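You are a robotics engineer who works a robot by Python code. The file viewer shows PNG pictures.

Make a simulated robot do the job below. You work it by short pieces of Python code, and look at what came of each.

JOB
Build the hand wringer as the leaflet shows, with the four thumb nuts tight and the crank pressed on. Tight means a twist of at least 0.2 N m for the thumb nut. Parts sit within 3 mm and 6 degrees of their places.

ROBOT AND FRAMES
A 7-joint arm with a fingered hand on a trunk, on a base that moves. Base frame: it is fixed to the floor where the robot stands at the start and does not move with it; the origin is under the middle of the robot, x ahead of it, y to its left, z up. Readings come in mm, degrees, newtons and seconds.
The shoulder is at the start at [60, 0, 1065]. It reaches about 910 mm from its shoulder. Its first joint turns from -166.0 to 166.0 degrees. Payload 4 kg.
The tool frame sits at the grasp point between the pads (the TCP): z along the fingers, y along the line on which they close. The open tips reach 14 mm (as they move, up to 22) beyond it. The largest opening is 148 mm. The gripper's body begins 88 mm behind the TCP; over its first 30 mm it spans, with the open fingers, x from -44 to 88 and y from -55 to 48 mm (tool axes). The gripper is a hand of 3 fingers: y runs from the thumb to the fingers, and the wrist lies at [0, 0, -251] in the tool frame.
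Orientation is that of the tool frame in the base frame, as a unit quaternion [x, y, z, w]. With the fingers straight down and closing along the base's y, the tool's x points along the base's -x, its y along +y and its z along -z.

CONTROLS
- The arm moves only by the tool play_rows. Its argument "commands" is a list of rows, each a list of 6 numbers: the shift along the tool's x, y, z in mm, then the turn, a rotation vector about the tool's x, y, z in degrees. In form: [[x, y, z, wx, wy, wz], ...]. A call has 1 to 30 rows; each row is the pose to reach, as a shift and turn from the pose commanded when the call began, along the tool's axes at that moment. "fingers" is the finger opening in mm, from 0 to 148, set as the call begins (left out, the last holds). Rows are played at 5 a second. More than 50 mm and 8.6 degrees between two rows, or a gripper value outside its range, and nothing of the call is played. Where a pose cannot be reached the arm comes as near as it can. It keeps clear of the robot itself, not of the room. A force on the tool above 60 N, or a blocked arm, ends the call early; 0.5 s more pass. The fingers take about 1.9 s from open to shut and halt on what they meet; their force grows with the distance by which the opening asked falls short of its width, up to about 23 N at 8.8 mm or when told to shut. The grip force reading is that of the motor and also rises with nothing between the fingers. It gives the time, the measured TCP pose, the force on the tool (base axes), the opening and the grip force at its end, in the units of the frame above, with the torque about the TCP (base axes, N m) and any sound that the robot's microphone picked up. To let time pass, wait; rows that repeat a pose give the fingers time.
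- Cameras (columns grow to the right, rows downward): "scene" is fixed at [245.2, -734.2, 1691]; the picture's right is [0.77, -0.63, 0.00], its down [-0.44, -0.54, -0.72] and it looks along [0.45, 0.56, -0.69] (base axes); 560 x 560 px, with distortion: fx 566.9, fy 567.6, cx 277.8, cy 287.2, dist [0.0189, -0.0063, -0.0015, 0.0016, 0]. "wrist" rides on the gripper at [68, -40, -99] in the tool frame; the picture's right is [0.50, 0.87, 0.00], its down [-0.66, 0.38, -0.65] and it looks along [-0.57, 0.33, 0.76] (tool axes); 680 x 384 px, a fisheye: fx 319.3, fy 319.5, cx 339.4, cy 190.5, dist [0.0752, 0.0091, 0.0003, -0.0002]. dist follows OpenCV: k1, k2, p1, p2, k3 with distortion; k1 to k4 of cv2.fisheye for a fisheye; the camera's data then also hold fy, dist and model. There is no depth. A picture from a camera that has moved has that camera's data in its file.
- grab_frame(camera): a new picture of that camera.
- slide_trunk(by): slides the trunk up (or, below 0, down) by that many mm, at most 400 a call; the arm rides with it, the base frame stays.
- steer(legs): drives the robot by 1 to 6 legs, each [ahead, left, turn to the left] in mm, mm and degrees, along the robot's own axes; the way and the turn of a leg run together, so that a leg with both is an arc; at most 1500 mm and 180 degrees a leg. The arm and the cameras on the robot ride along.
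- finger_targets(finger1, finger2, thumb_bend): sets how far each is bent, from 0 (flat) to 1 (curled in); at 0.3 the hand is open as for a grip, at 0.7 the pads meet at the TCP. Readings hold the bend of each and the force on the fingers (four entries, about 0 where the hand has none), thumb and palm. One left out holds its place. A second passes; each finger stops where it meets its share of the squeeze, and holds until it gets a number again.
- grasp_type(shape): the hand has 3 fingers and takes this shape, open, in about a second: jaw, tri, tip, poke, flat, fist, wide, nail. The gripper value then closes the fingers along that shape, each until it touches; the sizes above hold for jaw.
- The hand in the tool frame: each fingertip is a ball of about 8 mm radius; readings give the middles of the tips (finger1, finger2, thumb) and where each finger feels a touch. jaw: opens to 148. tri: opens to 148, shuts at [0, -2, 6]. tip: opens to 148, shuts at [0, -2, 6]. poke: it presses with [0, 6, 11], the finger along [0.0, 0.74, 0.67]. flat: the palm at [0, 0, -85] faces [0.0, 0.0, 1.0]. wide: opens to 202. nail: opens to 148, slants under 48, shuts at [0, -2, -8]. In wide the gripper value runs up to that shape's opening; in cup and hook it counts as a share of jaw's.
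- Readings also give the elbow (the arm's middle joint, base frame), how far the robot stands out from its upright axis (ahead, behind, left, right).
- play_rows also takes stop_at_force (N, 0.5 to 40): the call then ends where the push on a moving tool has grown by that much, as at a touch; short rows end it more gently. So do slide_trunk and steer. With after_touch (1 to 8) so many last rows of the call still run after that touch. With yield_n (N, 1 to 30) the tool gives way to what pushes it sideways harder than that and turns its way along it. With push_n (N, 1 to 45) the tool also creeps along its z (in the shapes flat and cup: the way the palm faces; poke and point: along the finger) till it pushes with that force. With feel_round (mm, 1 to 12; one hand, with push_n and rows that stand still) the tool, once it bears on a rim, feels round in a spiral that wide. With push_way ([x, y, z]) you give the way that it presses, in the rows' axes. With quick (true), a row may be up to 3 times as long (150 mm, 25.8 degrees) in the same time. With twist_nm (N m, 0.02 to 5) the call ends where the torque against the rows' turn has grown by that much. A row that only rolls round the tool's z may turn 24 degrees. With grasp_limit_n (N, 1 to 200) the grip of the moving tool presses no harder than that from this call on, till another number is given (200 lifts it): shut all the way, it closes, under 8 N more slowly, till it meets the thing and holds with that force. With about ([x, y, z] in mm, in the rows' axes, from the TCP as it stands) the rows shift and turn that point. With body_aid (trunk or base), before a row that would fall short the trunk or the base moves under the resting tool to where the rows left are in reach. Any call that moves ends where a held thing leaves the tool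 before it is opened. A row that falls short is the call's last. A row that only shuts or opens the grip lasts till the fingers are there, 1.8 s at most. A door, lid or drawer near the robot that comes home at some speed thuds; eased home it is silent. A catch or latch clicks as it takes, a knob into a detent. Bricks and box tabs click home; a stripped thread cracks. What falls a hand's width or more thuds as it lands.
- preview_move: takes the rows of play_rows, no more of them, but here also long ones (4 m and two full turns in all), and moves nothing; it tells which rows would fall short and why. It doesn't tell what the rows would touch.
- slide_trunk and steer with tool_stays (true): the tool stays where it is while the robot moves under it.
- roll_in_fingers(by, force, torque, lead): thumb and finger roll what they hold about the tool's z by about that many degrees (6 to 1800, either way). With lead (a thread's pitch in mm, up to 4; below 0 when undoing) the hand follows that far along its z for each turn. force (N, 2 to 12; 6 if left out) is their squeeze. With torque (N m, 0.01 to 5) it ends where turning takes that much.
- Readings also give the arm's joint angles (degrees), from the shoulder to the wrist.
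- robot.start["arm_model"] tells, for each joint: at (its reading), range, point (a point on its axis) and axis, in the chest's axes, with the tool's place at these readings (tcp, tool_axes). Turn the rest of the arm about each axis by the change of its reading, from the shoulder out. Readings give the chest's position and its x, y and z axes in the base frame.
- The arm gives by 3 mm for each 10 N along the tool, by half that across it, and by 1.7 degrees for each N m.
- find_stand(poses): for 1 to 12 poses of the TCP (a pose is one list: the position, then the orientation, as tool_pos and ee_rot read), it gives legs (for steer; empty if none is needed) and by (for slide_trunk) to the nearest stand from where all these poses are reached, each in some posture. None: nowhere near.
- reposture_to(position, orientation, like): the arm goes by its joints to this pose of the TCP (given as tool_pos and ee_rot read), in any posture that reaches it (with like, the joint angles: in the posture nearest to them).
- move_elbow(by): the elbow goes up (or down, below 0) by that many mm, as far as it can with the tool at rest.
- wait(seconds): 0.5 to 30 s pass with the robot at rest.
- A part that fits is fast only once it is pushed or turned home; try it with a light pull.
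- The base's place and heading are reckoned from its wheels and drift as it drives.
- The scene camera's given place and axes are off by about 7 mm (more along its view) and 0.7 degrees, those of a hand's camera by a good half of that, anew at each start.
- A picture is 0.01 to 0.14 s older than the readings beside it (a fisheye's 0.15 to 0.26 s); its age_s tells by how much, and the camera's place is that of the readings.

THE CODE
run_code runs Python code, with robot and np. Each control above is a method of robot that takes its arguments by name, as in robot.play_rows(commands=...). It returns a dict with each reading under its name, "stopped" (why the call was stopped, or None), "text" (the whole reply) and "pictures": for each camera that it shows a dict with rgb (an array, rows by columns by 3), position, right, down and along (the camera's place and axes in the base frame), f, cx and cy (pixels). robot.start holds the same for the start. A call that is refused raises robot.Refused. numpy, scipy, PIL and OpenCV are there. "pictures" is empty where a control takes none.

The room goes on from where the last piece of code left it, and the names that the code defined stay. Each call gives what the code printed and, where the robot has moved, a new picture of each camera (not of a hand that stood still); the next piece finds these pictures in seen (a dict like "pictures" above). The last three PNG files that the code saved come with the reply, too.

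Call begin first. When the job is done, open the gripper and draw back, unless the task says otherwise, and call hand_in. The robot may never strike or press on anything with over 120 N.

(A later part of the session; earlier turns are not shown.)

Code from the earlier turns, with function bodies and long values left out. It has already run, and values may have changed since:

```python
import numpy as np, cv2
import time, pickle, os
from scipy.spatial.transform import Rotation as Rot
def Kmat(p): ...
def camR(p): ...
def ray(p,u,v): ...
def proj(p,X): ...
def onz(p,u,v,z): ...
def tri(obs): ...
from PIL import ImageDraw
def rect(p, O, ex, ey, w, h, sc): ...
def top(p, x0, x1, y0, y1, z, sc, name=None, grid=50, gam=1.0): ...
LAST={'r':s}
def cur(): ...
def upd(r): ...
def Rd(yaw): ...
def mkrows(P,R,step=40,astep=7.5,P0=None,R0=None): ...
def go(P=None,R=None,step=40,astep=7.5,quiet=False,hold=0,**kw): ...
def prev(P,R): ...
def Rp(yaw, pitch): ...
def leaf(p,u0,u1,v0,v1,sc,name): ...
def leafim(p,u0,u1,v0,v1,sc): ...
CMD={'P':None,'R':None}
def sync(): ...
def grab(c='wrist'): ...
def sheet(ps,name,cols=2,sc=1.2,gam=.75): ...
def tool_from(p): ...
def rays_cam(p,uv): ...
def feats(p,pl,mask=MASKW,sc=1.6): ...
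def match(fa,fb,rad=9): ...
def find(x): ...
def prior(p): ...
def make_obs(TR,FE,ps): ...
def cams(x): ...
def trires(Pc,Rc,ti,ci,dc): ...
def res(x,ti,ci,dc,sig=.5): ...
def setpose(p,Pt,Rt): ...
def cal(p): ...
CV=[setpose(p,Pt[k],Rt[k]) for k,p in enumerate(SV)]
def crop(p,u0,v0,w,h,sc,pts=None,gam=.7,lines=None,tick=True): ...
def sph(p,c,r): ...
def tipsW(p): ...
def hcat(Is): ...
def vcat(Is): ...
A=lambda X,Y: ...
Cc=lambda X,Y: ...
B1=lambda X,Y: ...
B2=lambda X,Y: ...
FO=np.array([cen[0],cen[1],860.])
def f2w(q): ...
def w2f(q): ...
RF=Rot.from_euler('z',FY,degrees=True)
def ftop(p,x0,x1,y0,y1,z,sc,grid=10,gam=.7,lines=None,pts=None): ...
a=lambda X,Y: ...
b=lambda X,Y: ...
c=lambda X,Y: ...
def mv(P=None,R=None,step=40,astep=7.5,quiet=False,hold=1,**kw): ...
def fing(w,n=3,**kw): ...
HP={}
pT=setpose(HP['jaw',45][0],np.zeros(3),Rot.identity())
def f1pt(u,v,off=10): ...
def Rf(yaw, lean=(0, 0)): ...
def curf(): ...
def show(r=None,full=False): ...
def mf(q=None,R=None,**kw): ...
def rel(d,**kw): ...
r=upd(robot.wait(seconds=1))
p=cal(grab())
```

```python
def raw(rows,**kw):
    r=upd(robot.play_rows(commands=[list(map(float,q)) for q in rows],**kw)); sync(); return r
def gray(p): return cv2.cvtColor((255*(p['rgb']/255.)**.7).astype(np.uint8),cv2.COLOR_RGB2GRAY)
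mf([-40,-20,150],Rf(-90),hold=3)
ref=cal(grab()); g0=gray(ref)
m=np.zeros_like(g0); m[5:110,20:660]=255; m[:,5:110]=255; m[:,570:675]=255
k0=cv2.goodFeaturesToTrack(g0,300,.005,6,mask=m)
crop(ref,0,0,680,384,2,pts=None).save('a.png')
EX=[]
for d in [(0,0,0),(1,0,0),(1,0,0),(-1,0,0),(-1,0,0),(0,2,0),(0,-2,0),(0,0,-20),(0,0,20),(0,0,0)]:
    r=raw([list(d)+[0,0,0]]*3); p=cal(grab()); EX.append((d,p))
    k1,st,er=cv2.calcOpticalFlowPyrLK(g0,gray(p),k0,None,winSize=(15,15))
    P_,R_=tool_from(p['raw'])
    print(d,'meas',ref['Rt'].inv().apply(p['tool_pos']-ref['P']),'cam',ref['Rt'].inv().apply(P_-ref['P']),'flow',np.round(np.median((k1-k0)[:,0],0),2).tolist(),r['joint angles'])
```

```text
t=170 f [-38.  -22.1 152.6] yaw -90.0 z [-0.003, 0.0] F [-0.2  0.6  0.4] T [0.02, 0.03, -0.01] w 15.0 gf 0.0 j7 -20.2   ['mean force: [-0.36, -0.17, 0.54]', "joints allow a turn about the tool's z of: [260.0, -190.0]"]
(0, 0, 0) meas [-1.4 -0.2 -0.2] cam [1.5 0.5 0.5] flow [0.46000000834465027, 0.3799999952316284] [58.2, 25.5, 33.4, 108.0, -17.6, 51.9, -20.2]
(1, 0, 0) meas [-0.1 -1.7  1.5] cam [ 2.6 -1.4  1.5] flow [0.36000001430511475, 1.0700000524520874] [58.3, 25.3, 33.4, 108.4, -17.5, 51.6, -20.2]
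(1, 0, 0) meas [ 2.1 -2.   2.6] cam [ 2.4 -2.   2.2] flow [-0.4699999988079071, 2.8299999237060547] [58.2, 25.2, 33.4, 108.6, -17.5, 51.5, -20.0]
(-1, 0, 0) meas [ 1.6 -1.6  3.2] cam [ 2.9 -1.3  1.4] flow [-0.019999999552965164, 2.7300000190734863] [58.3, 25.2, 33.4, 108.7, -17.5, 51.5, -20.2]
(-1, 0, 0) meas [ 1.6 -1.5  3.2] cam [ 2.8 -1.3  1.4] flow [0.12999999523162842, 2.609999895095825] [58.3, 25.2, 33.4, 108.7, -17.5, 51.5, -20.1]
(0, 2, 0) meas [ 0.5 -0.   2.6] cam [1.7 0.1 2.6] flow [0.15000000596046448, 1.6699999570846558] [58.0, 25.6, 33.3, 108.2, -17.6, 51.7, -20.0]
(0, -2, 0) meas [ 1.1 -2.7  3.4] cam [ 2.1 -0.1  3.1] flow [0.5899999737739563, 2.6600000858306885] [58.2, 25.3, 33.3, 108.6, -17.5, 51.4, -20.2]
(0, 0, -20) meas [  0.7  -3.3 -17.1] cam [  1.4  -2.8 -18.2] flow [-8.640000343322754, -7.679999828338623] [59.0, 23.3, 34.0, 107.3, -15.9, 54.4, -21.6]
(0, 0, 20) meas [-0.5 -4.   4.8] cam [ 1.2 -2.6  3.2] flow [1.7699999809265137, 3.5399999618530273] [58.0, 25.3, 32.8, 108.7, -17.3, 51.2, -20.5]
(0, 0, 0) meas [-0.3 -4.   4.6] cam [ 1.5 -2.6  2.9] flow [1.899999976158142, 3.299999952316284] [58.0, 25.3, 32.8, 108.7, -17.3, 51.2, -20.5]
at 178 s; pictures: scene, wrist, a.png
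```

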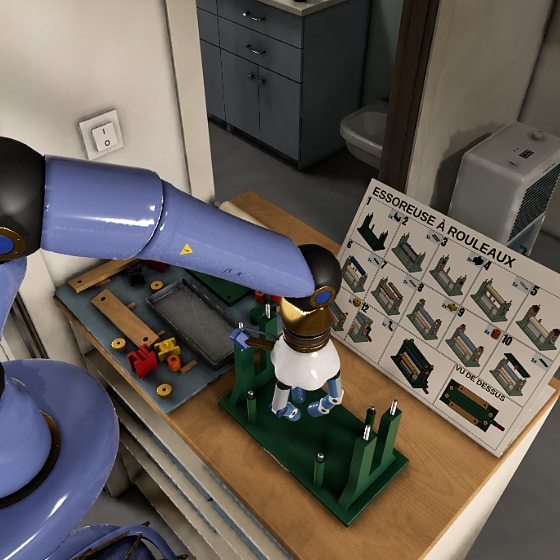

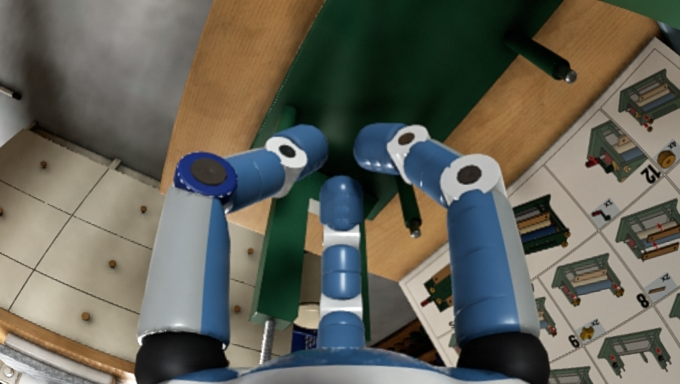

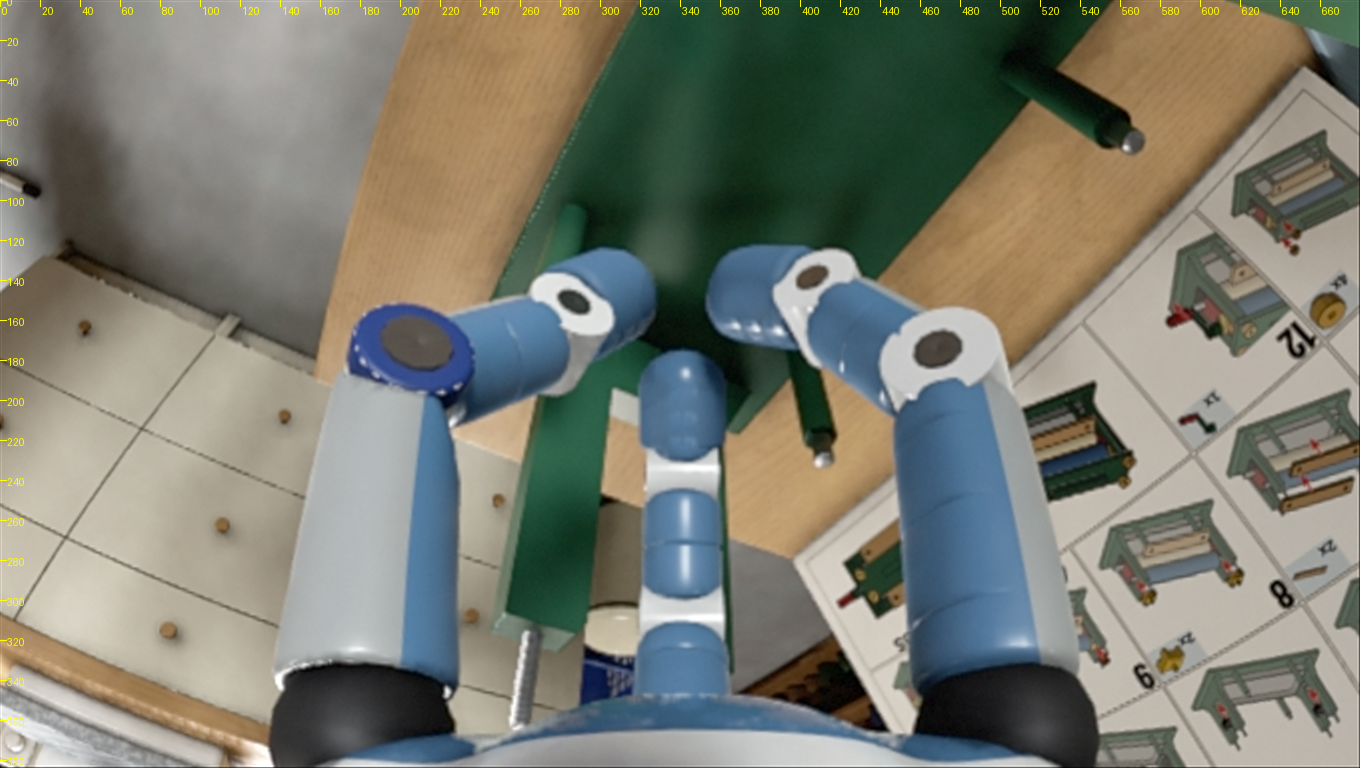

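```python
from scipy.ndimage import map_coordinates, gaussian_filter
def earclip(poly):
    P=list(range(len(poly))); A=sum(poly[i][0]*poly[(i+1)%len(poly)][1]-poly[(i+1)%len(poly)][0]*poly[i][1] for i in P)
    if A<0: P=P[::-1]
    cr=lambda a,b,c:(b[0]-a[0])*(c[1]-a[1])-(b[1]-a[1])*(c[0]-a[0]); T=[]
    while len(P)>3:
        for k in range(len(P)):
            i,j,l=P[k-1],P[k],P[(k+1)%len(P)]
            if cr(poly[i],poly[j],poly[l])<=1e-9: continue
            if any(min(cr(poly[i],poly[j],poly[m]),cr(poly[j],poly[l],poly[m]),cr(poly[l],poly[i],poly[m]))>=-1e-9 for m in P if m not in(i,j,l)): continue
            T.append((i,j,l)); P.pop(k); break
        else: break
    T.append(tuple(P[:3])); return T
class Mdl:
    def __init__(s): s.T=[]; s.E=[]; s.C=[]; s.O=[]
    def prism(s,poly,ax,a,b,edges=True):
        def v(q,t): return {0:[t,q[0],q[1]],1:[q[0],t,q[1]],2:[q[0],q[1],t]}[ax]
        n=len(poly)
        for i,j,k in earclip(poly):
            for t in(a,b): s.T.append([v(poly[i],t),v(poly[j],t),v(poly[k],t)])
        for i in range(n):
            p,q=poly[i],poly[(i+1)%n]
            s.T+= [[v(p,a),v(q,a),v(q,b)],[v(p,a),v(q,b),v(p,b)]]
            if edges: s.E+=[[v(p,a),v(q,a)],[v(p,b),v(q,b)],[v(p,a),v(p,b)]]
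        return s
    def box(s,x0,x1,y0,y1,z0,z1,edges=True): return s.prism([(x0,y0),(x1,y0),(x1,y1),(x0,y1)],2,z0,z1,edges)
    def cyl(s,c,ax,a,b,r,ends=(0,1),sil=True):
        s.prism([(c[0]+r*.93*np.cos(t),c[1]+r*.93*np.sin(t)) for t in np.arange(8)*np.pi/4],ax,a,b,False)
        v=lambda t:np.array({0:[t,c[0],c[1]],1:[c[0],t,c[1]],2:[c[0],c[1],t]}[ax],float)
        if sil: s.C.append((v(a),v(b),r))
        for e in ends: s.circ(v((a,b)[e]),ax,r)
        return s
    def circ(s,c,ax,r):
        I=np.eye(3); u,w=I[(ax+1)%3],I[(ax+2)%3]; n=max(10,int(r*2.5)); P=[np.array(c)+r*(np.cos(t)*u+np.sin(t)*w) for t in np.arange(n+1)*2*np.pi/n]
        s.E+=[[P[i],P[i+1]] for i in range(n)]; return s
    def samples(s,cam,ds=2.,ns=None):
        E=list(s.E)
        for a,b,r in s.C:
            ax=(b-a)/np.linalg.norm(b-a); v=cam-a; v=v-ax*(v@ax); D=np.linalg.norm(v); v/=D; w=np.cross(ax,v); cs=min(r/D,1); sn=np.sqrt(1-cs*cs)
            for sg in(-1,1): o=r*(cs*v+sg*sn*w); E.append([a+o,b+o])
        E=np.array(E,float); L=np.linalg.norm(E[:,1]-E[:,0],axis=1)
        if ns is None: ns=np.maximum(1,(L/ds).astype(int))
        idx=np.repeat(np.arange(len(E)),ns); t=np.concatenate([(np.arange(n)+.5)/n for n in ns])
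        return E[idx,0]+t[:,None]*(E[idx,1]-E[idx,0]),((E[:,1]-E[:,0])/np.maximum(L,1e-9)[:,None])[idx],ns
def occl(cam,X,T,eps=.7):
    T=np.asarray(T,float); d=X-cam; L=np.linalg.norm(d,axis=1); d=d/L[:,None]
    e1=T[:,1]-T[:,0]; e2=T[:,2]-T[:,0]; sv=cam-T[:,0]; q=np.cross(sv,e1)
    det=d@np.cross(e2,e1).T; det=np.where(np.abs(det)<1e-9,1e-9,det)
    u=(d@np.cross(e2,sv).T)/det; v=(d@q.T)/det; t=(e2*q).sum(1)[None]/det
    return ((u>1e-6)&(v>1e-6)&(u+v<1)&(t>0)&(t<L[:,None]-eps)).any(1)
def finger_chain(tip):
    tip=np.array(tip,float); r=np.hypot(*tip[:2]); e=np.r_[tip[:2]/max(r,1e-6),0]
    RS=[5,30.5,55,82,108]
    kn=np.interp(r,RS,[40,57,64,67,77]),np.interp(r,RS,[-40,-43.5,-46,-48,-57.5]); dj=np.interp(r,RS,[25,46,63,79,97]),np.interp(r,RS,[-13.5,-14,-16,-18,-32])
    if tip[2]<-4 and r<50: kn=(kn[0]+9,kn[1]-5); dj=(dj[0]+5,dj[1]-4)
    z=np.array([0,0,1.]); return [36*e-88*z,kn[0]*e+kn[1]*z,dj[0]*e+dj[1]*z,tip]
def fing_occl(p,X,rad=13.5):
    cam=p['position']; d=X-cam; L=np.linalg.norm(d,axis=1); d=d/L[:,None]; o=np.zeros(len(X),bool)
    for tip in p['r']['fingertips']:
        ch=np.array(finger_chain(tip)); pts=np.concatenate([np.linspace(ch[i],ch[i+1],8) for i in range(3)]); rr=np.r_[np.full(8,rad+2),np.full(8,rad+.5),np.linspace(rad,rad-2.5,8)]
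        v=p['P']+p['Rt'].apply(pts)-cam; t=d@v.T; o|=(((v*v).sum(1)[None]-t*t<rr[None]**2)&(t<L[:,None]+3)).any(1)
    return o
class Pose:
    def __init__(s,P,R): s.P=np.array(P,float); s.R=R
    def __call__(s,X): return s.P+s.R.apply(X)
    def __mul__(s,o): return Pose(s(o.P),s.R*o.R)
    def inv(s): return Pose(-s.R.inv().apply(s.P),s.R.inv())
    def __repr__(s): return '(%s | %s)'%(np.round(s.P,1).tolist(),np.round(s.R.as_euler('xyz',degrees=True),2).tolist())
def dP(x): return Pose(x[:3],Rot.from_rotvec(x[3:6],degrees=True))
def PZ(x,y,z,yaw=0): return Pose([x,y,z],Rot.from_euler('z',yaw,degrees=True))
def visible(p,m,pose,others=(),ds=2.):
    cam=pose.inv()(p['position']); X,Tn,ns=m.samples(cam,ds); Xw=pose(X); uv=proj(p,Xw)
    ok=(uv[:,0]>4)&(uv[:,0]<p['rgb'].shape[1]-5)&(uv[:,1]>4)&(uv[:,1]<(340 if p['model']=='fisheye' else 555))
    i=np.where(ok)[0]
    if len(i) and m.T: ok[i]=~occl(cam,X[i],m.T)
    for m2,po in others:
        i=np.where(ok)[0]
        if len(i): ok[i]=~occl(po.inv()(p['position']),po.inv()(Xw[i]),m2.T)
    i=np.where(ok)[0]
    if len(i) and p['model']=='fisheye': ok[i]=~fing_occl(p,Xw[i])
    return X,Tn,ok,ns
def edges_at(p,Xw,Tw,Rp,gmin=5):
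    if 'lin' not in p: p['lin']=[gaussian_filter(255*(p['rgb'][...,k]/255.)**.75,.5) for k in range(3)]
    uv=proj(p,Xw); t=proj(p,Xw+.3*Tw)-uv; tl=np.linalg.norm(t,axis=1); t/=np.maximum(tl,1e-9)[:,None]; n=np.stack([-t[:,1],t[:,0]],1)
    s_=np.arange(-Rp-.75,Rp+.76,.25); G=0
    for k in range(3):
        pr=0
        for a in(-1,0,1):
            q=uv[:,None]+s_[None,:,None]*n[:,None]+a*t[:,None]; pr=pr+map_coordinates(p['lin'][k],[q[...,1],q[...,0]],order=1,mode='nearest')/3
        G=G+(pr[:,4:]-pr[:,:-4])**2
    G=np.sqrt(G); s2=s_[2:-2]; pk=(G[:,1:-1]>=G[:,:-2])&(G[:,1:-1]>=G[:,2:])
    sc=np.where(pk,G[:,1:-1]**.7*np.exp(-.5*(s2[1:-1]/(Rp*.7))**2),0); j=sc.argmax(1)+1; I=np.arange(len(G)); g=G[I,j]
    den=G[I,j-1]-2*g+G[I,j+1]; off=s2[j]+.25*np.clip(.5*(G[I,j-1]-G[I,j+1])/np.where(np.abs(den)<1e-6,-1e-6,den),-.5,.5)
    w=np.clip(g/20,0,1)*(g>gmin)*(sc.max(1)>0)*(tl>.08)
    return uv+off[:,None]*n,n,w
def fit(ps,fn,x0,sig,Rs=(5,3,2,1.5),others=(),ds=2.,verb=True,gmin=5):
    # fn(x)->(model,pose); least squares on the edges found
    x=np.array(x0,float); x0=x.copy(); sig=np.array(sig,float)
    for Rp in Rs:
        m,po=fn(x); obs=[]
        for p in ps:
            X,Tn,ok,ns=visible(p,m,po,others,ds)
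            if ok.sum()<2: continue
            q,n,w=edges_at(p,po(X[ok]),po.R.apply(Tn[ok]),Rp,gmin); obs.append((p,ok,ns,q,n,w))
        def rs(x):
            m,po=fn(x); return np.concatenate([((proj(p,po(m.samples(po.inv()(p['position']),ds,ns)[0][ok]))-q)*n).sum(1) for p,ok,ns,q,n,w in obs])
        W=np.concatenate([o[5] for o in obs]); e=rs(x); J=np.stack([(rs(x+.05*np.eye(len(x))[k])-e)/.05 for k in range(len(x))],1); dx=np.zeros(len(x))
        for it in range(12):
            r_=e+J@dx; w=W/(1+(r_/(Rp*.25))**2)/.7**2; H=J.T@(J*w[:,None])+np.diag(1/sig**2); dx=np.linalg.solve(H,-J.T@(w*e)-(x-x0)/sig**2)
        x=x+dx
    r_=e+J@dx
    if verb: print('fit',np.round(x,2).tolist(),'sd',np.round(np.sqrt(np.diag(np.linalg.inv(H))),2).tolist(),'n',int((W>0).sum()),'/',len(W),'med %.2f'%np.median(np.abs(r_[W>0])))
    return x
def over(p,items,box=None,sc=None,gam=.6,size=800,pad=12,ds=1.5):
    pts=[]
    for k,(m,po) in enumerate(items):
        X,Tn,ok,ns=visible(p,m,po,[it for j,it in enumerate(items) if j!=k],ds); pts.append(proj(p,po(X[ok])) if ok.any() else np.zeros((0,2)))
    if box is None:
        a=np.concatenate(pts[:1]); 
        if len(a)==0: a=np.array([[0,0],[680,384]])
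        lo=a.min(0)-pad; hi=a.max(0)+pad; box=(lo[0],lo[1],hi[0]-lo[0],hi[1]-lo[1])
    sc=sc or size/max(box[2:]); I=crop(p,*box,sc,gam=gam); d=ImageDraw.Draw(I)
    for k,a in enumerate(pts):
        for u,v in a:
            X_,Y_=(u-box[0])*sc,(v-box[1])*sc; d.rectangle([X_-.5,Y_-.5,X_+.5,Y_+.5],fill=[(255,0,255),(0,255,255),(255,255,0),(255,255,255)][k%4])
    return I
def frame_m(g):
    bx,by,bz,wy,wt,sl,px,pz,sz,ch,chz,gz,gx,pilz,pilr=g; m=Mdl(); m.box(-bx,bx,-by,by,3,bz)
    h=[(gx,bz),(px,gz),(px,pz),(sl+ch,pz),(sl,pz-chz),(sl,sz)]; poly=h+[(-a,b) for a,b in h[::-1]]
    for s_ in(-1,1):
        m.prism(poly,1,s_*wy-wt/2,s_*wy+wt/2)
        for t in(-1,1): m.cyl((t*28,s_*125),2,pz,pz+29,3,ends=()); m.cyl((t*58,s_*75),2,bz,pilz,pilr,ends=(1,)); m.cyl((t*58,s_*75),2,pilz,pilz+9,3.8,ends=(),sil=False)
    return m
G0=np.array([75,150,14.5,125,16,13.5,42,168.5,55.5,3,6,55,58,88,6.5])
FP=Pose(FO,RF); t0=time.time()
xx=fit(CV[:8],lambda x:(frame_m(G0+x[3:]),FP*PZ(x[0],x[1],0,x[2])),np.zeros(3+len(G0)),np.r_[2,2,1,np.full(len(G0),2.)],Rs=(3,2,1.5),ds=3)
G1=G0+xx[3:]; print(G1,time.time()-t0); FP1=FP*PZ(xx[0],xx[1],0,xx[2]); FM=frame_m(G1)
over(CV[1],[(FM,FP1)],size=1600).save('a.png'); hcat([over(CV[3],[(FM,FP1)],box=(270,50,160,160)),over(CV[4],[(FM,FP1)],box=(190,20,190,190))]).save('b.png')
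```

```text
Traceback (most recent call last):
  File "code29", line 137, in <module>
    xx=fit(CV[:8],lambda x:(frame_m(G0+x[3:]),FP*PZ(x[0],x[1],0,x[2])),np.zeros(3+len(G0)),np.r_[2,2,1,np.full(len(G0),2.)],Rs=(3,2,1.5),ds=3)
  File "code29", line 108, in fit
    W=np.concatenate([o[5] for o in obs]); e=rs(x); J=np.stack([(rs(x+.05*np.eye(len(x))[k])-e)/.05 for k in range(len(x))],1); dx=np.zeros(len(x))
                                                                 ~~^^^^^^^^^^^^^^^^^^^^^^^^^
  File "code29", line 107, in rs
    m,po=fn(x); return np.concatenate([((proj(p,po(m.samples(po.inv()(p['position']),ds,ns)[0][ok]))-q)*n).sum(1) for p,ok,ns,q,n,w in obs])
                                                   ~~~~~~~~~^^^^^^^^^^^^^^^^^^^^^^^^^^^^^^^
  File "code29", line 44, in samples
    idx=np.repeat(np.arange(len(E)),ns); t=np.concatenate([(np.arange(n)+.5)/n for n in ns])
ValueError: operands could not be broadcast together with shape (168,) (164,)
at 178 s; pictures: none, as the robot has not moved
```

```python
def _circ(s,c,ax,r,n=20):
    I=np.eye(3); u,w=I[(ax+1)%3],I[(ax+2)%3]; t=np.arange(n+1)[:,None]*2*np.pi/n; P=np.array(c)+r*1.006*(np.cos(t)*u+np.sin(t)*w)
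    s.E+=[[P[i],P[i+1]] for i in range(n)]; return s
Mdl.circ=_circ
t0=time.time()
xx=fit(CV[:8],lambda x:(frame_m(G0+x[3:]),FP*PZ(x[0],x[1],0,x[2])),np.zeros(3+len(G0)),np.r_[2,2,1,np.full(len(G0),2.)],Rs=(3,2,1.5),ds=3)
G1=G0+xx[3:]; print(G1,time.time()-t0); FP1=FP*PZ(xx[0],xx[1],0,xx[2]); FM=frame_m(G1)
over(CV[1],[(FM,FP1)],size=1600).save('a.png'); hcat([over(CV[3],[(FM,FP1)],box=(270,50,160,160)),over(CV[4],[(FM,FP1)],box=(190,20,190,190))]).save('b.png')
```

```text
fit [0.19, 0.39, -0.05, -0.3, -1.99, -1.47, 0.18, -0.88, 0.26, -1.2, 0.18, -1.02, -0.12, 0.61, 1.37, 3.89, -2.29, 0.24] sd [0.02, 0.02, 0.01, 0.04, 0.14, 0.12, 0.04, 0.06, 0.03, 0.04, 0.09, 0.22, 0.1, 0.31, 0.36, 0.15, 0.2, 0.03] n 6792 / 7435 med 0.37
[ 74.7 148.   13.  125.2  15.1  13.8  40.8 168.7  54.5   2.9   6.6  56.4  61.9  85.7   6.7] 1.4263358116149902
at 178 s; pictures: a.png, b.png
```

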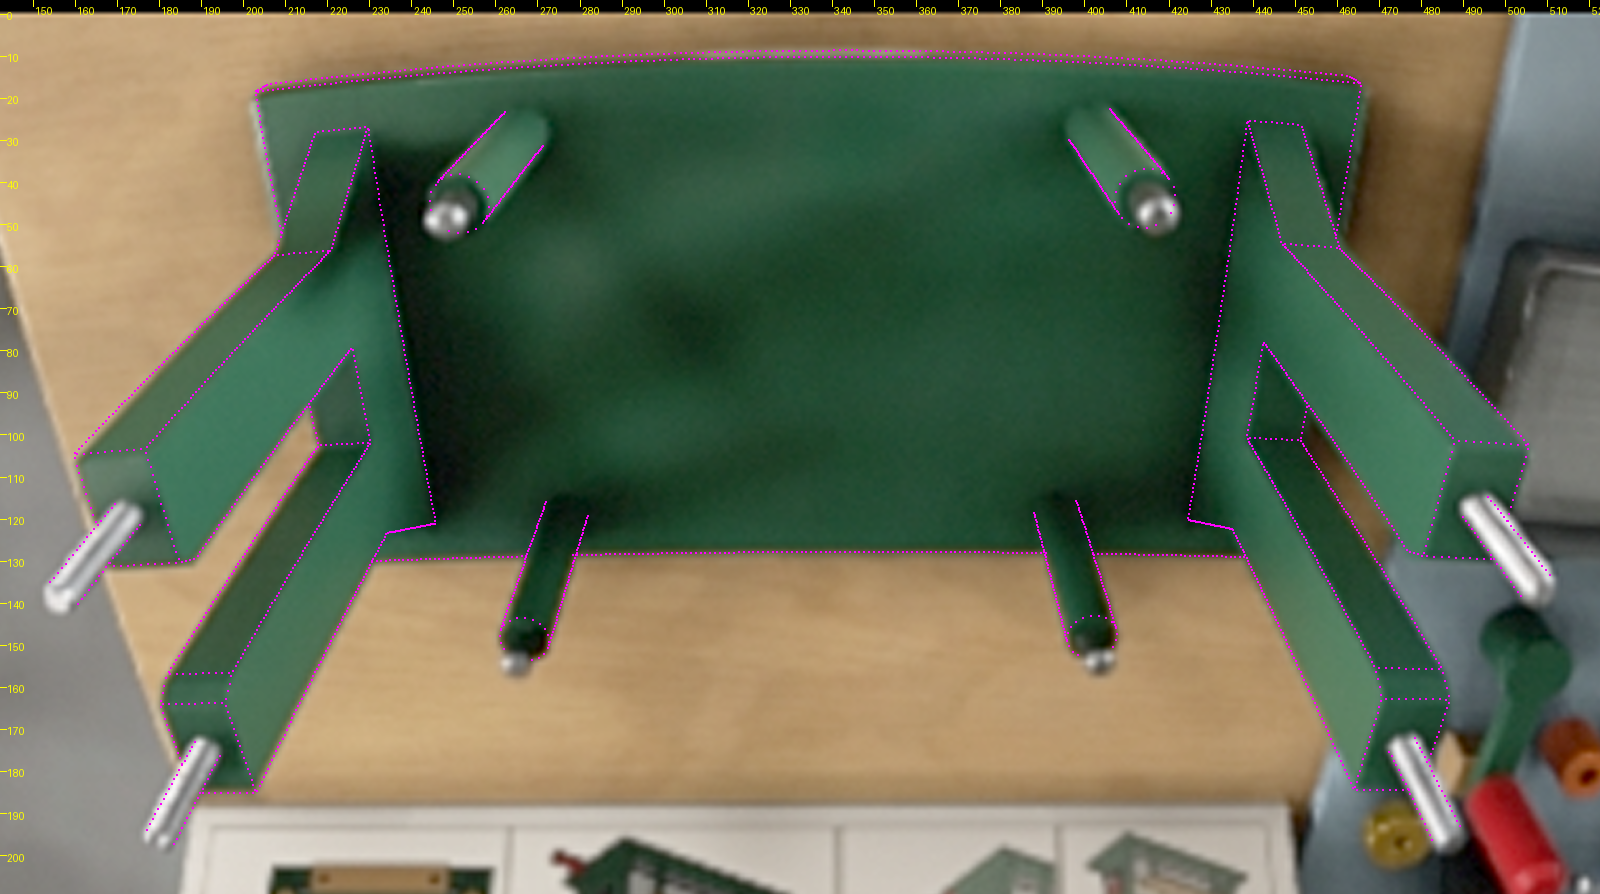

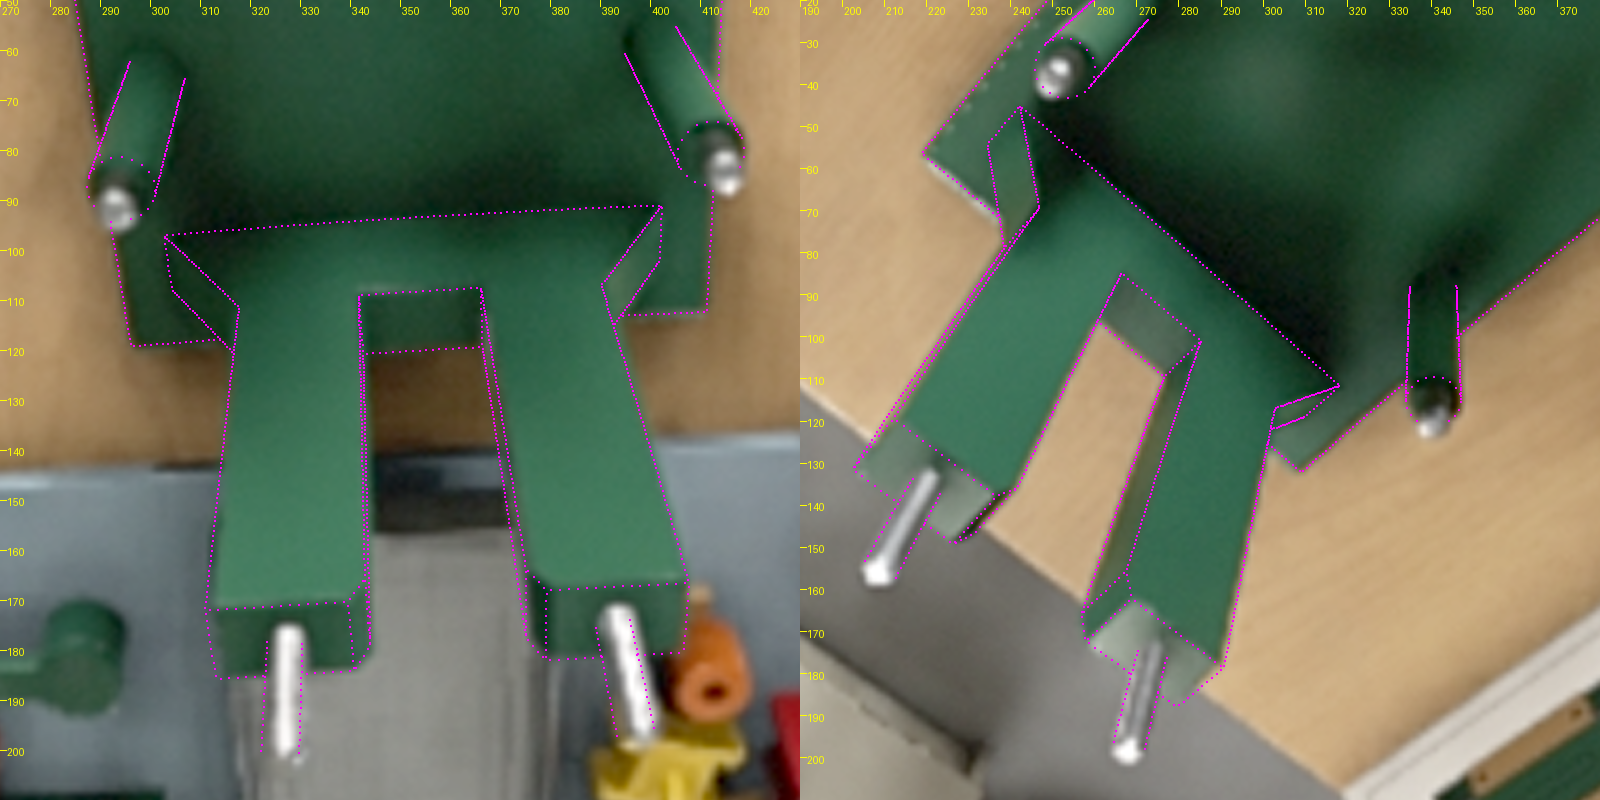

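```python
FO=FP1.P.copy(); FY=FP1.R.as_euler('xyz',degrees=True)[2]; RF=Rot.from_euler('z',FY,degrees=True); FP=Pose(FO,RF)
def frame_m(g):
    bx,by,bz,wy,wt,sl,px,pz,sz,ch,chz,gz,gx,pilz,pilr=g; m=Mdl(); m.box(-bx,bx,-by,by,3,bz)
    h=[(gx,bz),(px,gz),(px,pz),(sl+ch,pz),(sl,pz-chz),(sl,sz)]; poly=h+[(-a,b) for a,b in h[::-1]]
    for s_ in(-1,1):
        m.prism(poly,1,s_*wy-wt/2,s_*wy+wt/2)
        for t in(-1,1): m.cyl((t*28,s_*125.2),2,pz,pz+29,2.5,ends=()); m.cyl((t*58,s_*75),2,bz,pilz,pilr,ends=(1,)); m.cyl((t*58,s_*75),2,pilz,pilz+9,3.8,ends=(),sil=False)
    return m
FM=frame_m(G1)
PLACED=[]   # (model,pose) of fitted parts, for occlusion
def TP(p): return Pose(p['P'],p['Rt'])
def loc(p,others=(),verb=False,model=None,sig=(.7,.7,.7,.15,.15,.15),Rs=(4,2.5,1.5)):
    # refine the tool pose of picture p against the frame; returns the corrected picture
    m,po=model or (FM,FP); T=TP(p); Tr=Pose(T.P,RF)
    fn=lambda x:(m,Tr*dP(x).inv()*Tr.inv()*po)
    x=fit([p],fn,np.zeros(6),sig,Rs=Rs,others=list(others)+PLACED,ds=3,verb=verb)
    N=Tr*dP(x)*Tr.inv()*T; q=setpose(p,N.P,N.R); q['corr']=x; return q
def finfo(p):
    R=(RF.inv()*p['Rt']*Rd(0).inv()).as_euler('xyz',degrees=True); return '%s rot %s corr %s'%(np.round(w2f(p['P']),2).tolist(),np.round(R,2).tolist(),np.round(p.get('corr',[0]),1).tolist())
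for d,p in EX: print(d,finfo(loc(p)))
def tray_m(g):
    a,b,z0,z1,t=g; m=Mdl(); m.box(-a,a,-b,b,z0,z0+1.5,edges=False)
    for q in [(-a,-a+t,-b,b),(a-t,a,-b,b),(-a,a,-b,-b+t),(-a,a,b-t,b)]: m.box(*q,z0,z1,edges=False)
    c=[(-a,-b),(a,-b),(a,b),(-a,b)]
    for i in range(4):
        for z in(z0,z1): m.E.append([[*c[i],z],[*c[(i+1)%4],z]])
        m.E.append([[*c[i],z0],[*c[i],z1]])
    return m
ps=[CV[i] for i in (9,10,11,12,13,14,15,16,17)]
xt=fit(ps,lambda x:(tray_m(np.r_[x[3:],2]),FP*PZ(x[0],x[1],0,x[2])),[13.8,315,-1.2,47.5,114,5,28.5],[2,2,1,2,2,2,2],Rs=(4,3,2))
TRM=tray_m(np.r_[xt[3:],2]); TRP=FP*PZ(xt[0],xt[1],0,xt[2])
vcat([over(CV[9],[(TRM,TRP)],size=1300),over(CV[15],[(TRM,TRP)],size=1300)]).save('a.png')
ftop(CV[9],-160,100,190,600,28,4).save('b.png')
```

```text
(0, 0, 0) [-37.56, -21.62, 149.99] rot [-0.2, 0.23, -89.85] corr [0.1, -0.5, -2.1, 0.2, 0.0, 0.1]
(1, 0, 0) [-38.27, -20.95, 149.66] rot [-0.16, 0.21, -89.85] corr [1.0, -1.1, -1.1, 0.2, -0.0, 0.1]
(1, 0, 0) [-39.12, -18.98, 149.08] rot [-0.17, 0.23, -89.84] corr [0.7, -0.1, -0.7, 0.2, -0.0, 0.2]
(-1, 0, 0) [-39.51, -19.44, 148.92] rot [-0.17, 0.21, -89.85] corr [-0.3, -0.5, -1.0, 0.2, -0.0, 0.1]
(-1, 0, 0) [-39.55, -19.49, 148.98] rot [-0.18, 0.2, -89.87] corr [-0.4, -0.6, -0.9, 0.2, -0.0, 0.1]
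(0, 2, 0) [-37.19, -20.39, 148.87] rot [-0.21, 0.21, -89.89] corr [0.6, -0.3, -0.7, 0.1, -0.1, 0.2]
(0, -2, 0) [-39.02, -20.35, 148.43] rot [-0.15, 0.25, -89.81] corr [0.1, -0.9, -0.5, 0.1, -0.1, 0.1]
(0, 0, -20) [-40.96, -20.41, 168.43] rot [-0.05, 0.28, -89.79] corr [-0.2, -0.4, -1.4, 0.1, -0.2, 0.1]
(0, 0, 20) [-40.77, -20.65, 147.82] rot [-0.19, 0.31, -89.83] corr [0.3, 0.1, -0.4, 0.2, -0.1, 0.1]
(0, 0, 0) [-40.22, -20.99, 147.6] rot [-0.17, 0.27, -89.82] corr [0.9, -0.5, -0.8, 0.1, -0.0, 0.1]
fit [14.42, 314.09, -1.42, 46.55, 114.49, 7.35, 29.4] sd [0.03, 0.04, 0.02, 0.03, 0.05, 0.22, 0.07] n 2611 / 2760 med 0.48
at 178 s; pictures: a.png, b.png
```

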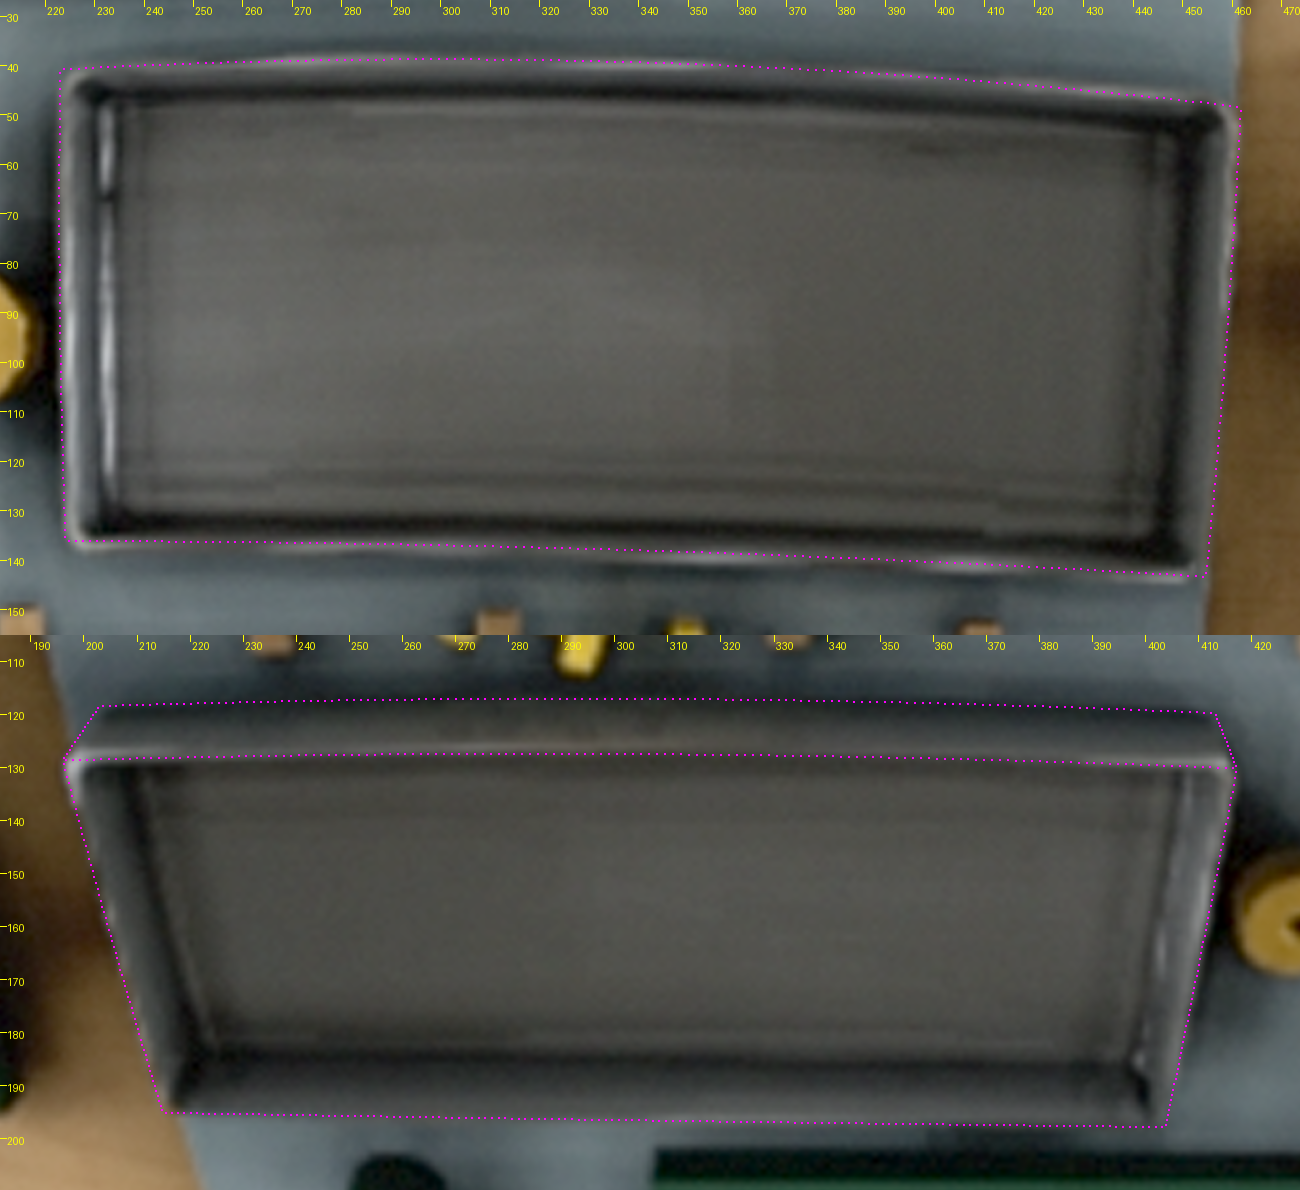

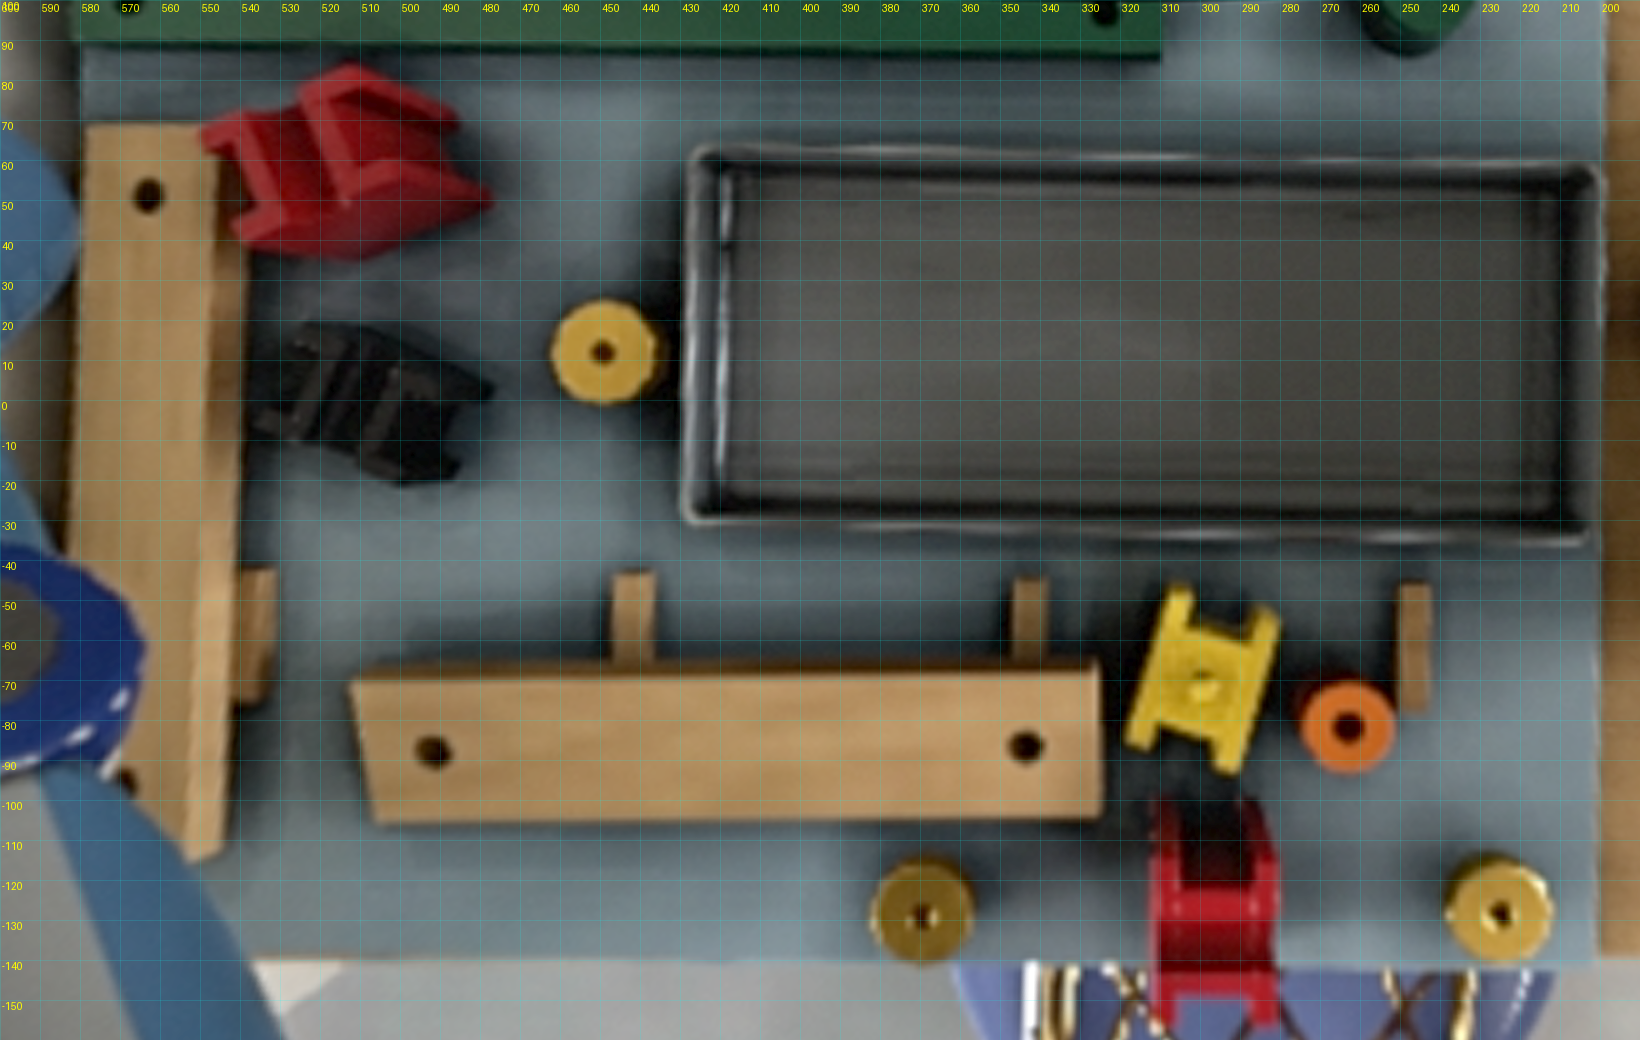

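```python
def ft(f1=None,f2=None,th=None,wait=.6):
    kw={k:v for k,v in dict(finger1=f1,finger2=f2,thumb_bend=th).items() if v is not None}
    r=upd(robot.finger_targets(**kw))
    if wait: r=upd(robot.wait(seconds=wait))
    print('tips',r['fingertips'],'ff',r['finger forces'],r.get('touch'),r['stopped'] or ''); return r
def look():
    return cal(grab())
def settle(q,R=None,tol=.8,n=3,vis=False,others=(),verb=True):
    # small slow corrections until the tool is at frame place q
    for i in range(n+1):
        p=look(); 
        if vis: p=loc(p,others)
        e=np.array(q,float)-w2f(p['P']); er=np.zeros(3) if R is None else (p['Rt'].inv()*R).as_rotvec(degrees=True)
        if (np.abs(e).max()<tol and np.abs(er).max()<.35) or i==n: break
        d=np.r_[p['Rt'].inv().apply(RF.apply(e)),er]*(.8 if i==0 else .7); k=max(2,int(np.linalg.norm(e)/1.))
        k=min(k,25); raw([d*(j+1)/k for j in range(k)]+[d]*2)
    if verb: print('settle',i,'err',e,np.round(er,2).tolist())
    return p
mf([-20,0,260],quiet=True)
mf([54,321,260],Rf(-91.4),quiet=True)
ft(.52,.52,.18,wait=1.5)
mf([54.4,321,62],Rf(-91.4),step=25,hold=2)
p=settle([54.4,321,55],Rf(-91.4))
print([w2f(t) for t in tipsW(p)])
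over(p,[(TRM,TRP)],box=(0,0,680,384),sc=2.2).save('a.png')
```

```text
tips [[34.8, 20.0, 5.5], [-34.9, 20.6, 5.9], [0.1, -100.4, -2.5]] ff [0.0, 0.1, 0.0, 0.1, 0.0, 0.0] None 
t=187 f [ 55.  320.4  64.5] yaw -91.6 z [-0.001, 0.001] F [0.5 0.3 0.4] T [-0.05, 0.01, -0.01] w 111.0 gf 0.0 j7 39.1   ['mean force: [0.29, 0.19, -0.23]', "joints allow a turn about the tool's z of: [210.0, -240.0]"]
settle 1 err [-0.6  0.3 -0.3] [-0.03, -0.08, -0.19]
[array([ 76. , 355. ,  49.8]), array([ 74.6, 285.3,  49.3]), array([-45.3, 323.6,  57.8])]
at 189 s; pictures: scene, wrist, a.png
```

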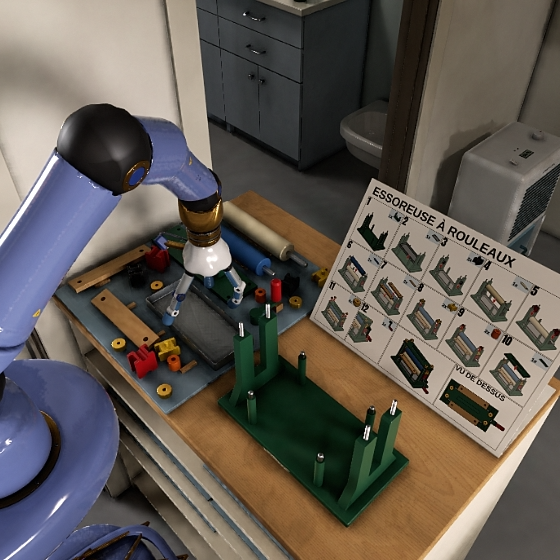

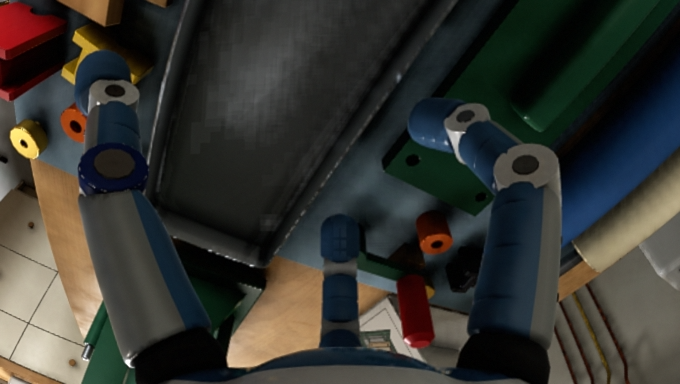

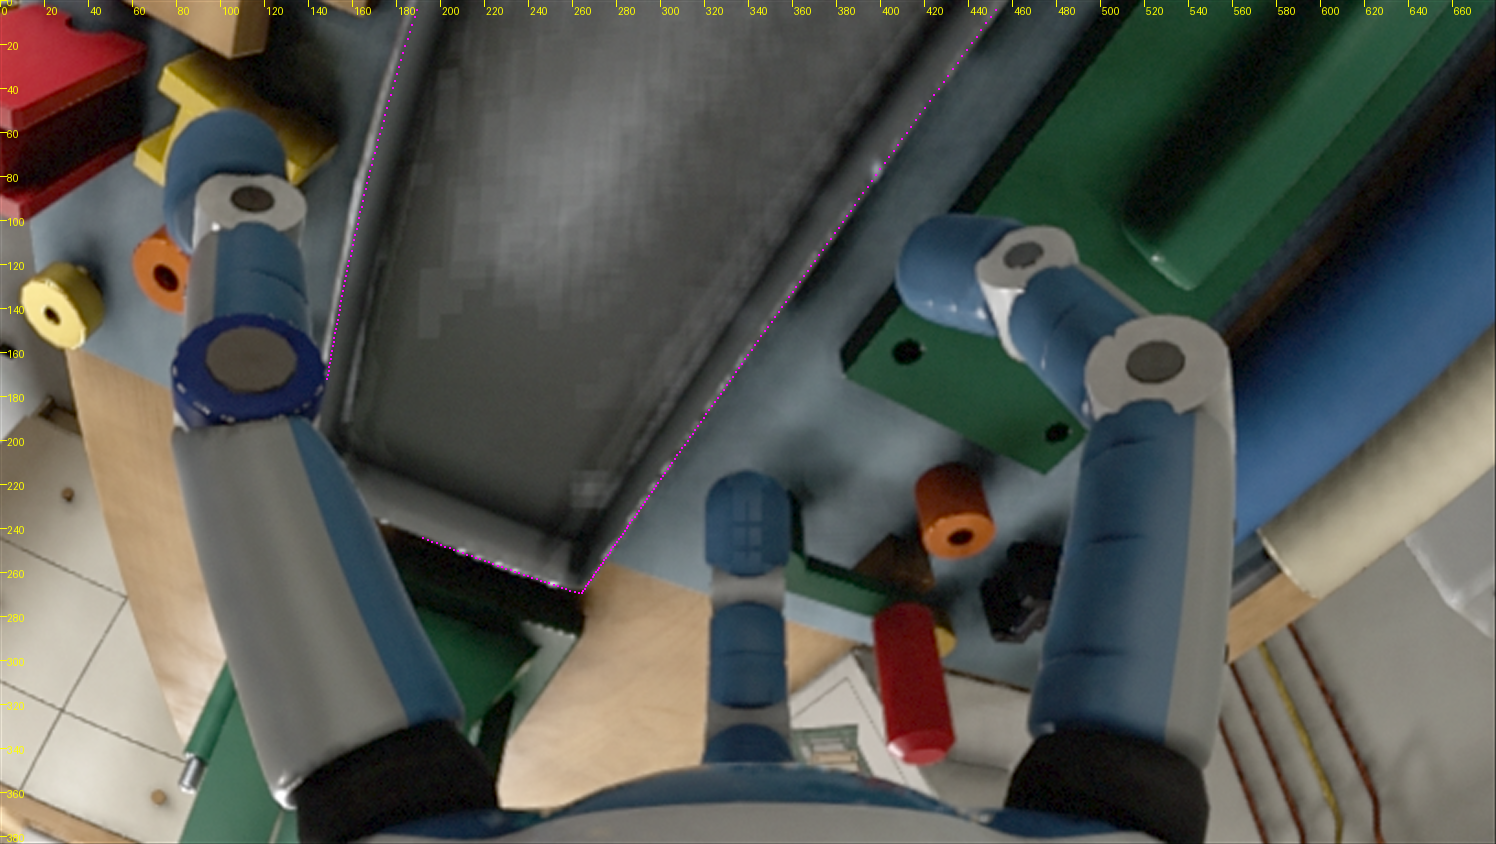

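```python
print(LAST['r']['elbow'],LAST['r']['joint angles'])
r=mf([53,320,26],step=3,stop_at_force=3,hold=2)
if not r['stopped']:
    p=look(); print([w2f(t) for t in tipsW(p)])
    ft(.61,.61,.27,wait=1); show()
```

```text
[446.1, -199.5, 1378.2] [11.3, 41.0, 35.2, 106.0, -33.0, 43.7, 39.6]
t=192 f [ 52.9 320.1  27.5] yaw -91.6 z [-0.001, 0.001] F [-0.3 -1.  -0.2] T [0.04, 0.01, 0.01] w 111.5 gf 0.1 j7 41.3   ['mean force: [0.08, 0.06, -0.1]', "joints allow a turn about the tool's z of: [210.0, -240.0]"]
[array([ 74. , 354.7,  21.5]), array([ 72.7, 285. ,  21. ]), array([-47.3, 322.6,  29.3])]
tips [[21.1, 12.3, 6.3], [-19.8, 12.4, 6.3], [-0.3, -97.0, -0.1]] ff [7.3, 6.6, 0.1, 0.1, 12.1, 0.0] [[21.4, 6.2, 5.5], [-19.8, 6.3, 5.7], [-0.4, -89.3, -2.2]] 
t=194 f [ 53.  320.1  27.7] yaw -91.4 z [-0.006, 0.0] F [1.6 0.3 0.7] T [-0.02, 0.15, 0.01] w 96.0 gf 13.1 j7 41.1   ['mean force: [1.02, 0.11, 1.02]', 'touch: [[21.4, 6.2, 5.5], [-19.8, 6.3, 5.7], [-0.4, -89.3, -2.2]]']
at 194 s; pictures: scene, wrist
```

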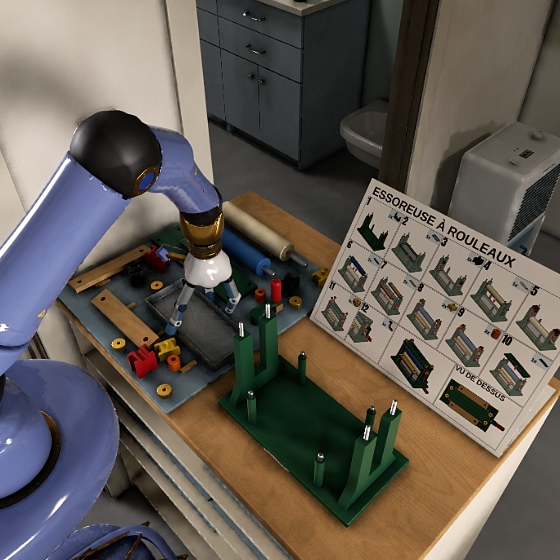

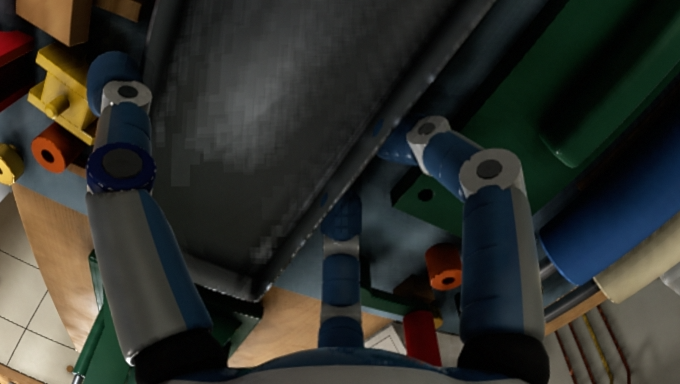

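```python
r=rel([0,0,25],step=4,hold=3); print(r['finger forces'],r['fingertips'])
p=look()
def held(p,m,H0,sig=(2,2,2,2,2,2),**kw):
    # pose of a held thing in the tool frame
    x=fit([p],lambda x:(m,TP(p)*H0*dP(x)),np.zeros(6),sig,**kw); return H0*dP(x)
H0=Pose(f2w([53,320.1,27.5]),Rf(-91.4)).inv()*TRP
H=held(p,TRM,H0,Rs=(6,4,2)); print(FP.inv()*TP(p)*H)
over(p,[(TRM,TP(p)*H)],box=(0,0,680,384),sc=2.2).save('a.png')
```

```text
t=195 f [ 51.2 319.9  40. ] yaw -91.4 z [-0.001, 0.001] F [-0.2 -0.3  0.5] T [0.0, -0.01, 0.01] w 91.1 gf 0.0 j7 40.5 | stop: stopped in row 6: the held thing left the tool; the commanded pose is now the measured one ["joints allow a turn about the tool's z of: [210.0, -240.0]", 'stopped in row 6: the held thing left the tool; the commanded pose is now the measured one']
[0.0, 0.0, 0.0, 0.0, 0.0, 0.1] [[21.6, 12.4, 5.5], [-21.7, 12.6, 6.0], [-0.4, -89.4, 2.8]]
fit [-0.39, -0.03, -0.44, -0.32, 0.28, 0.81] sd [0.35, 1.88, 0.46, 0.56, 1.38, 0.28] n 38 / 109 med 0.36
([12.5, 314.9, 12.2] | [-0.27, 0.36, -0.63])
at 195 s; pictures: scene, wrist, a.png
```

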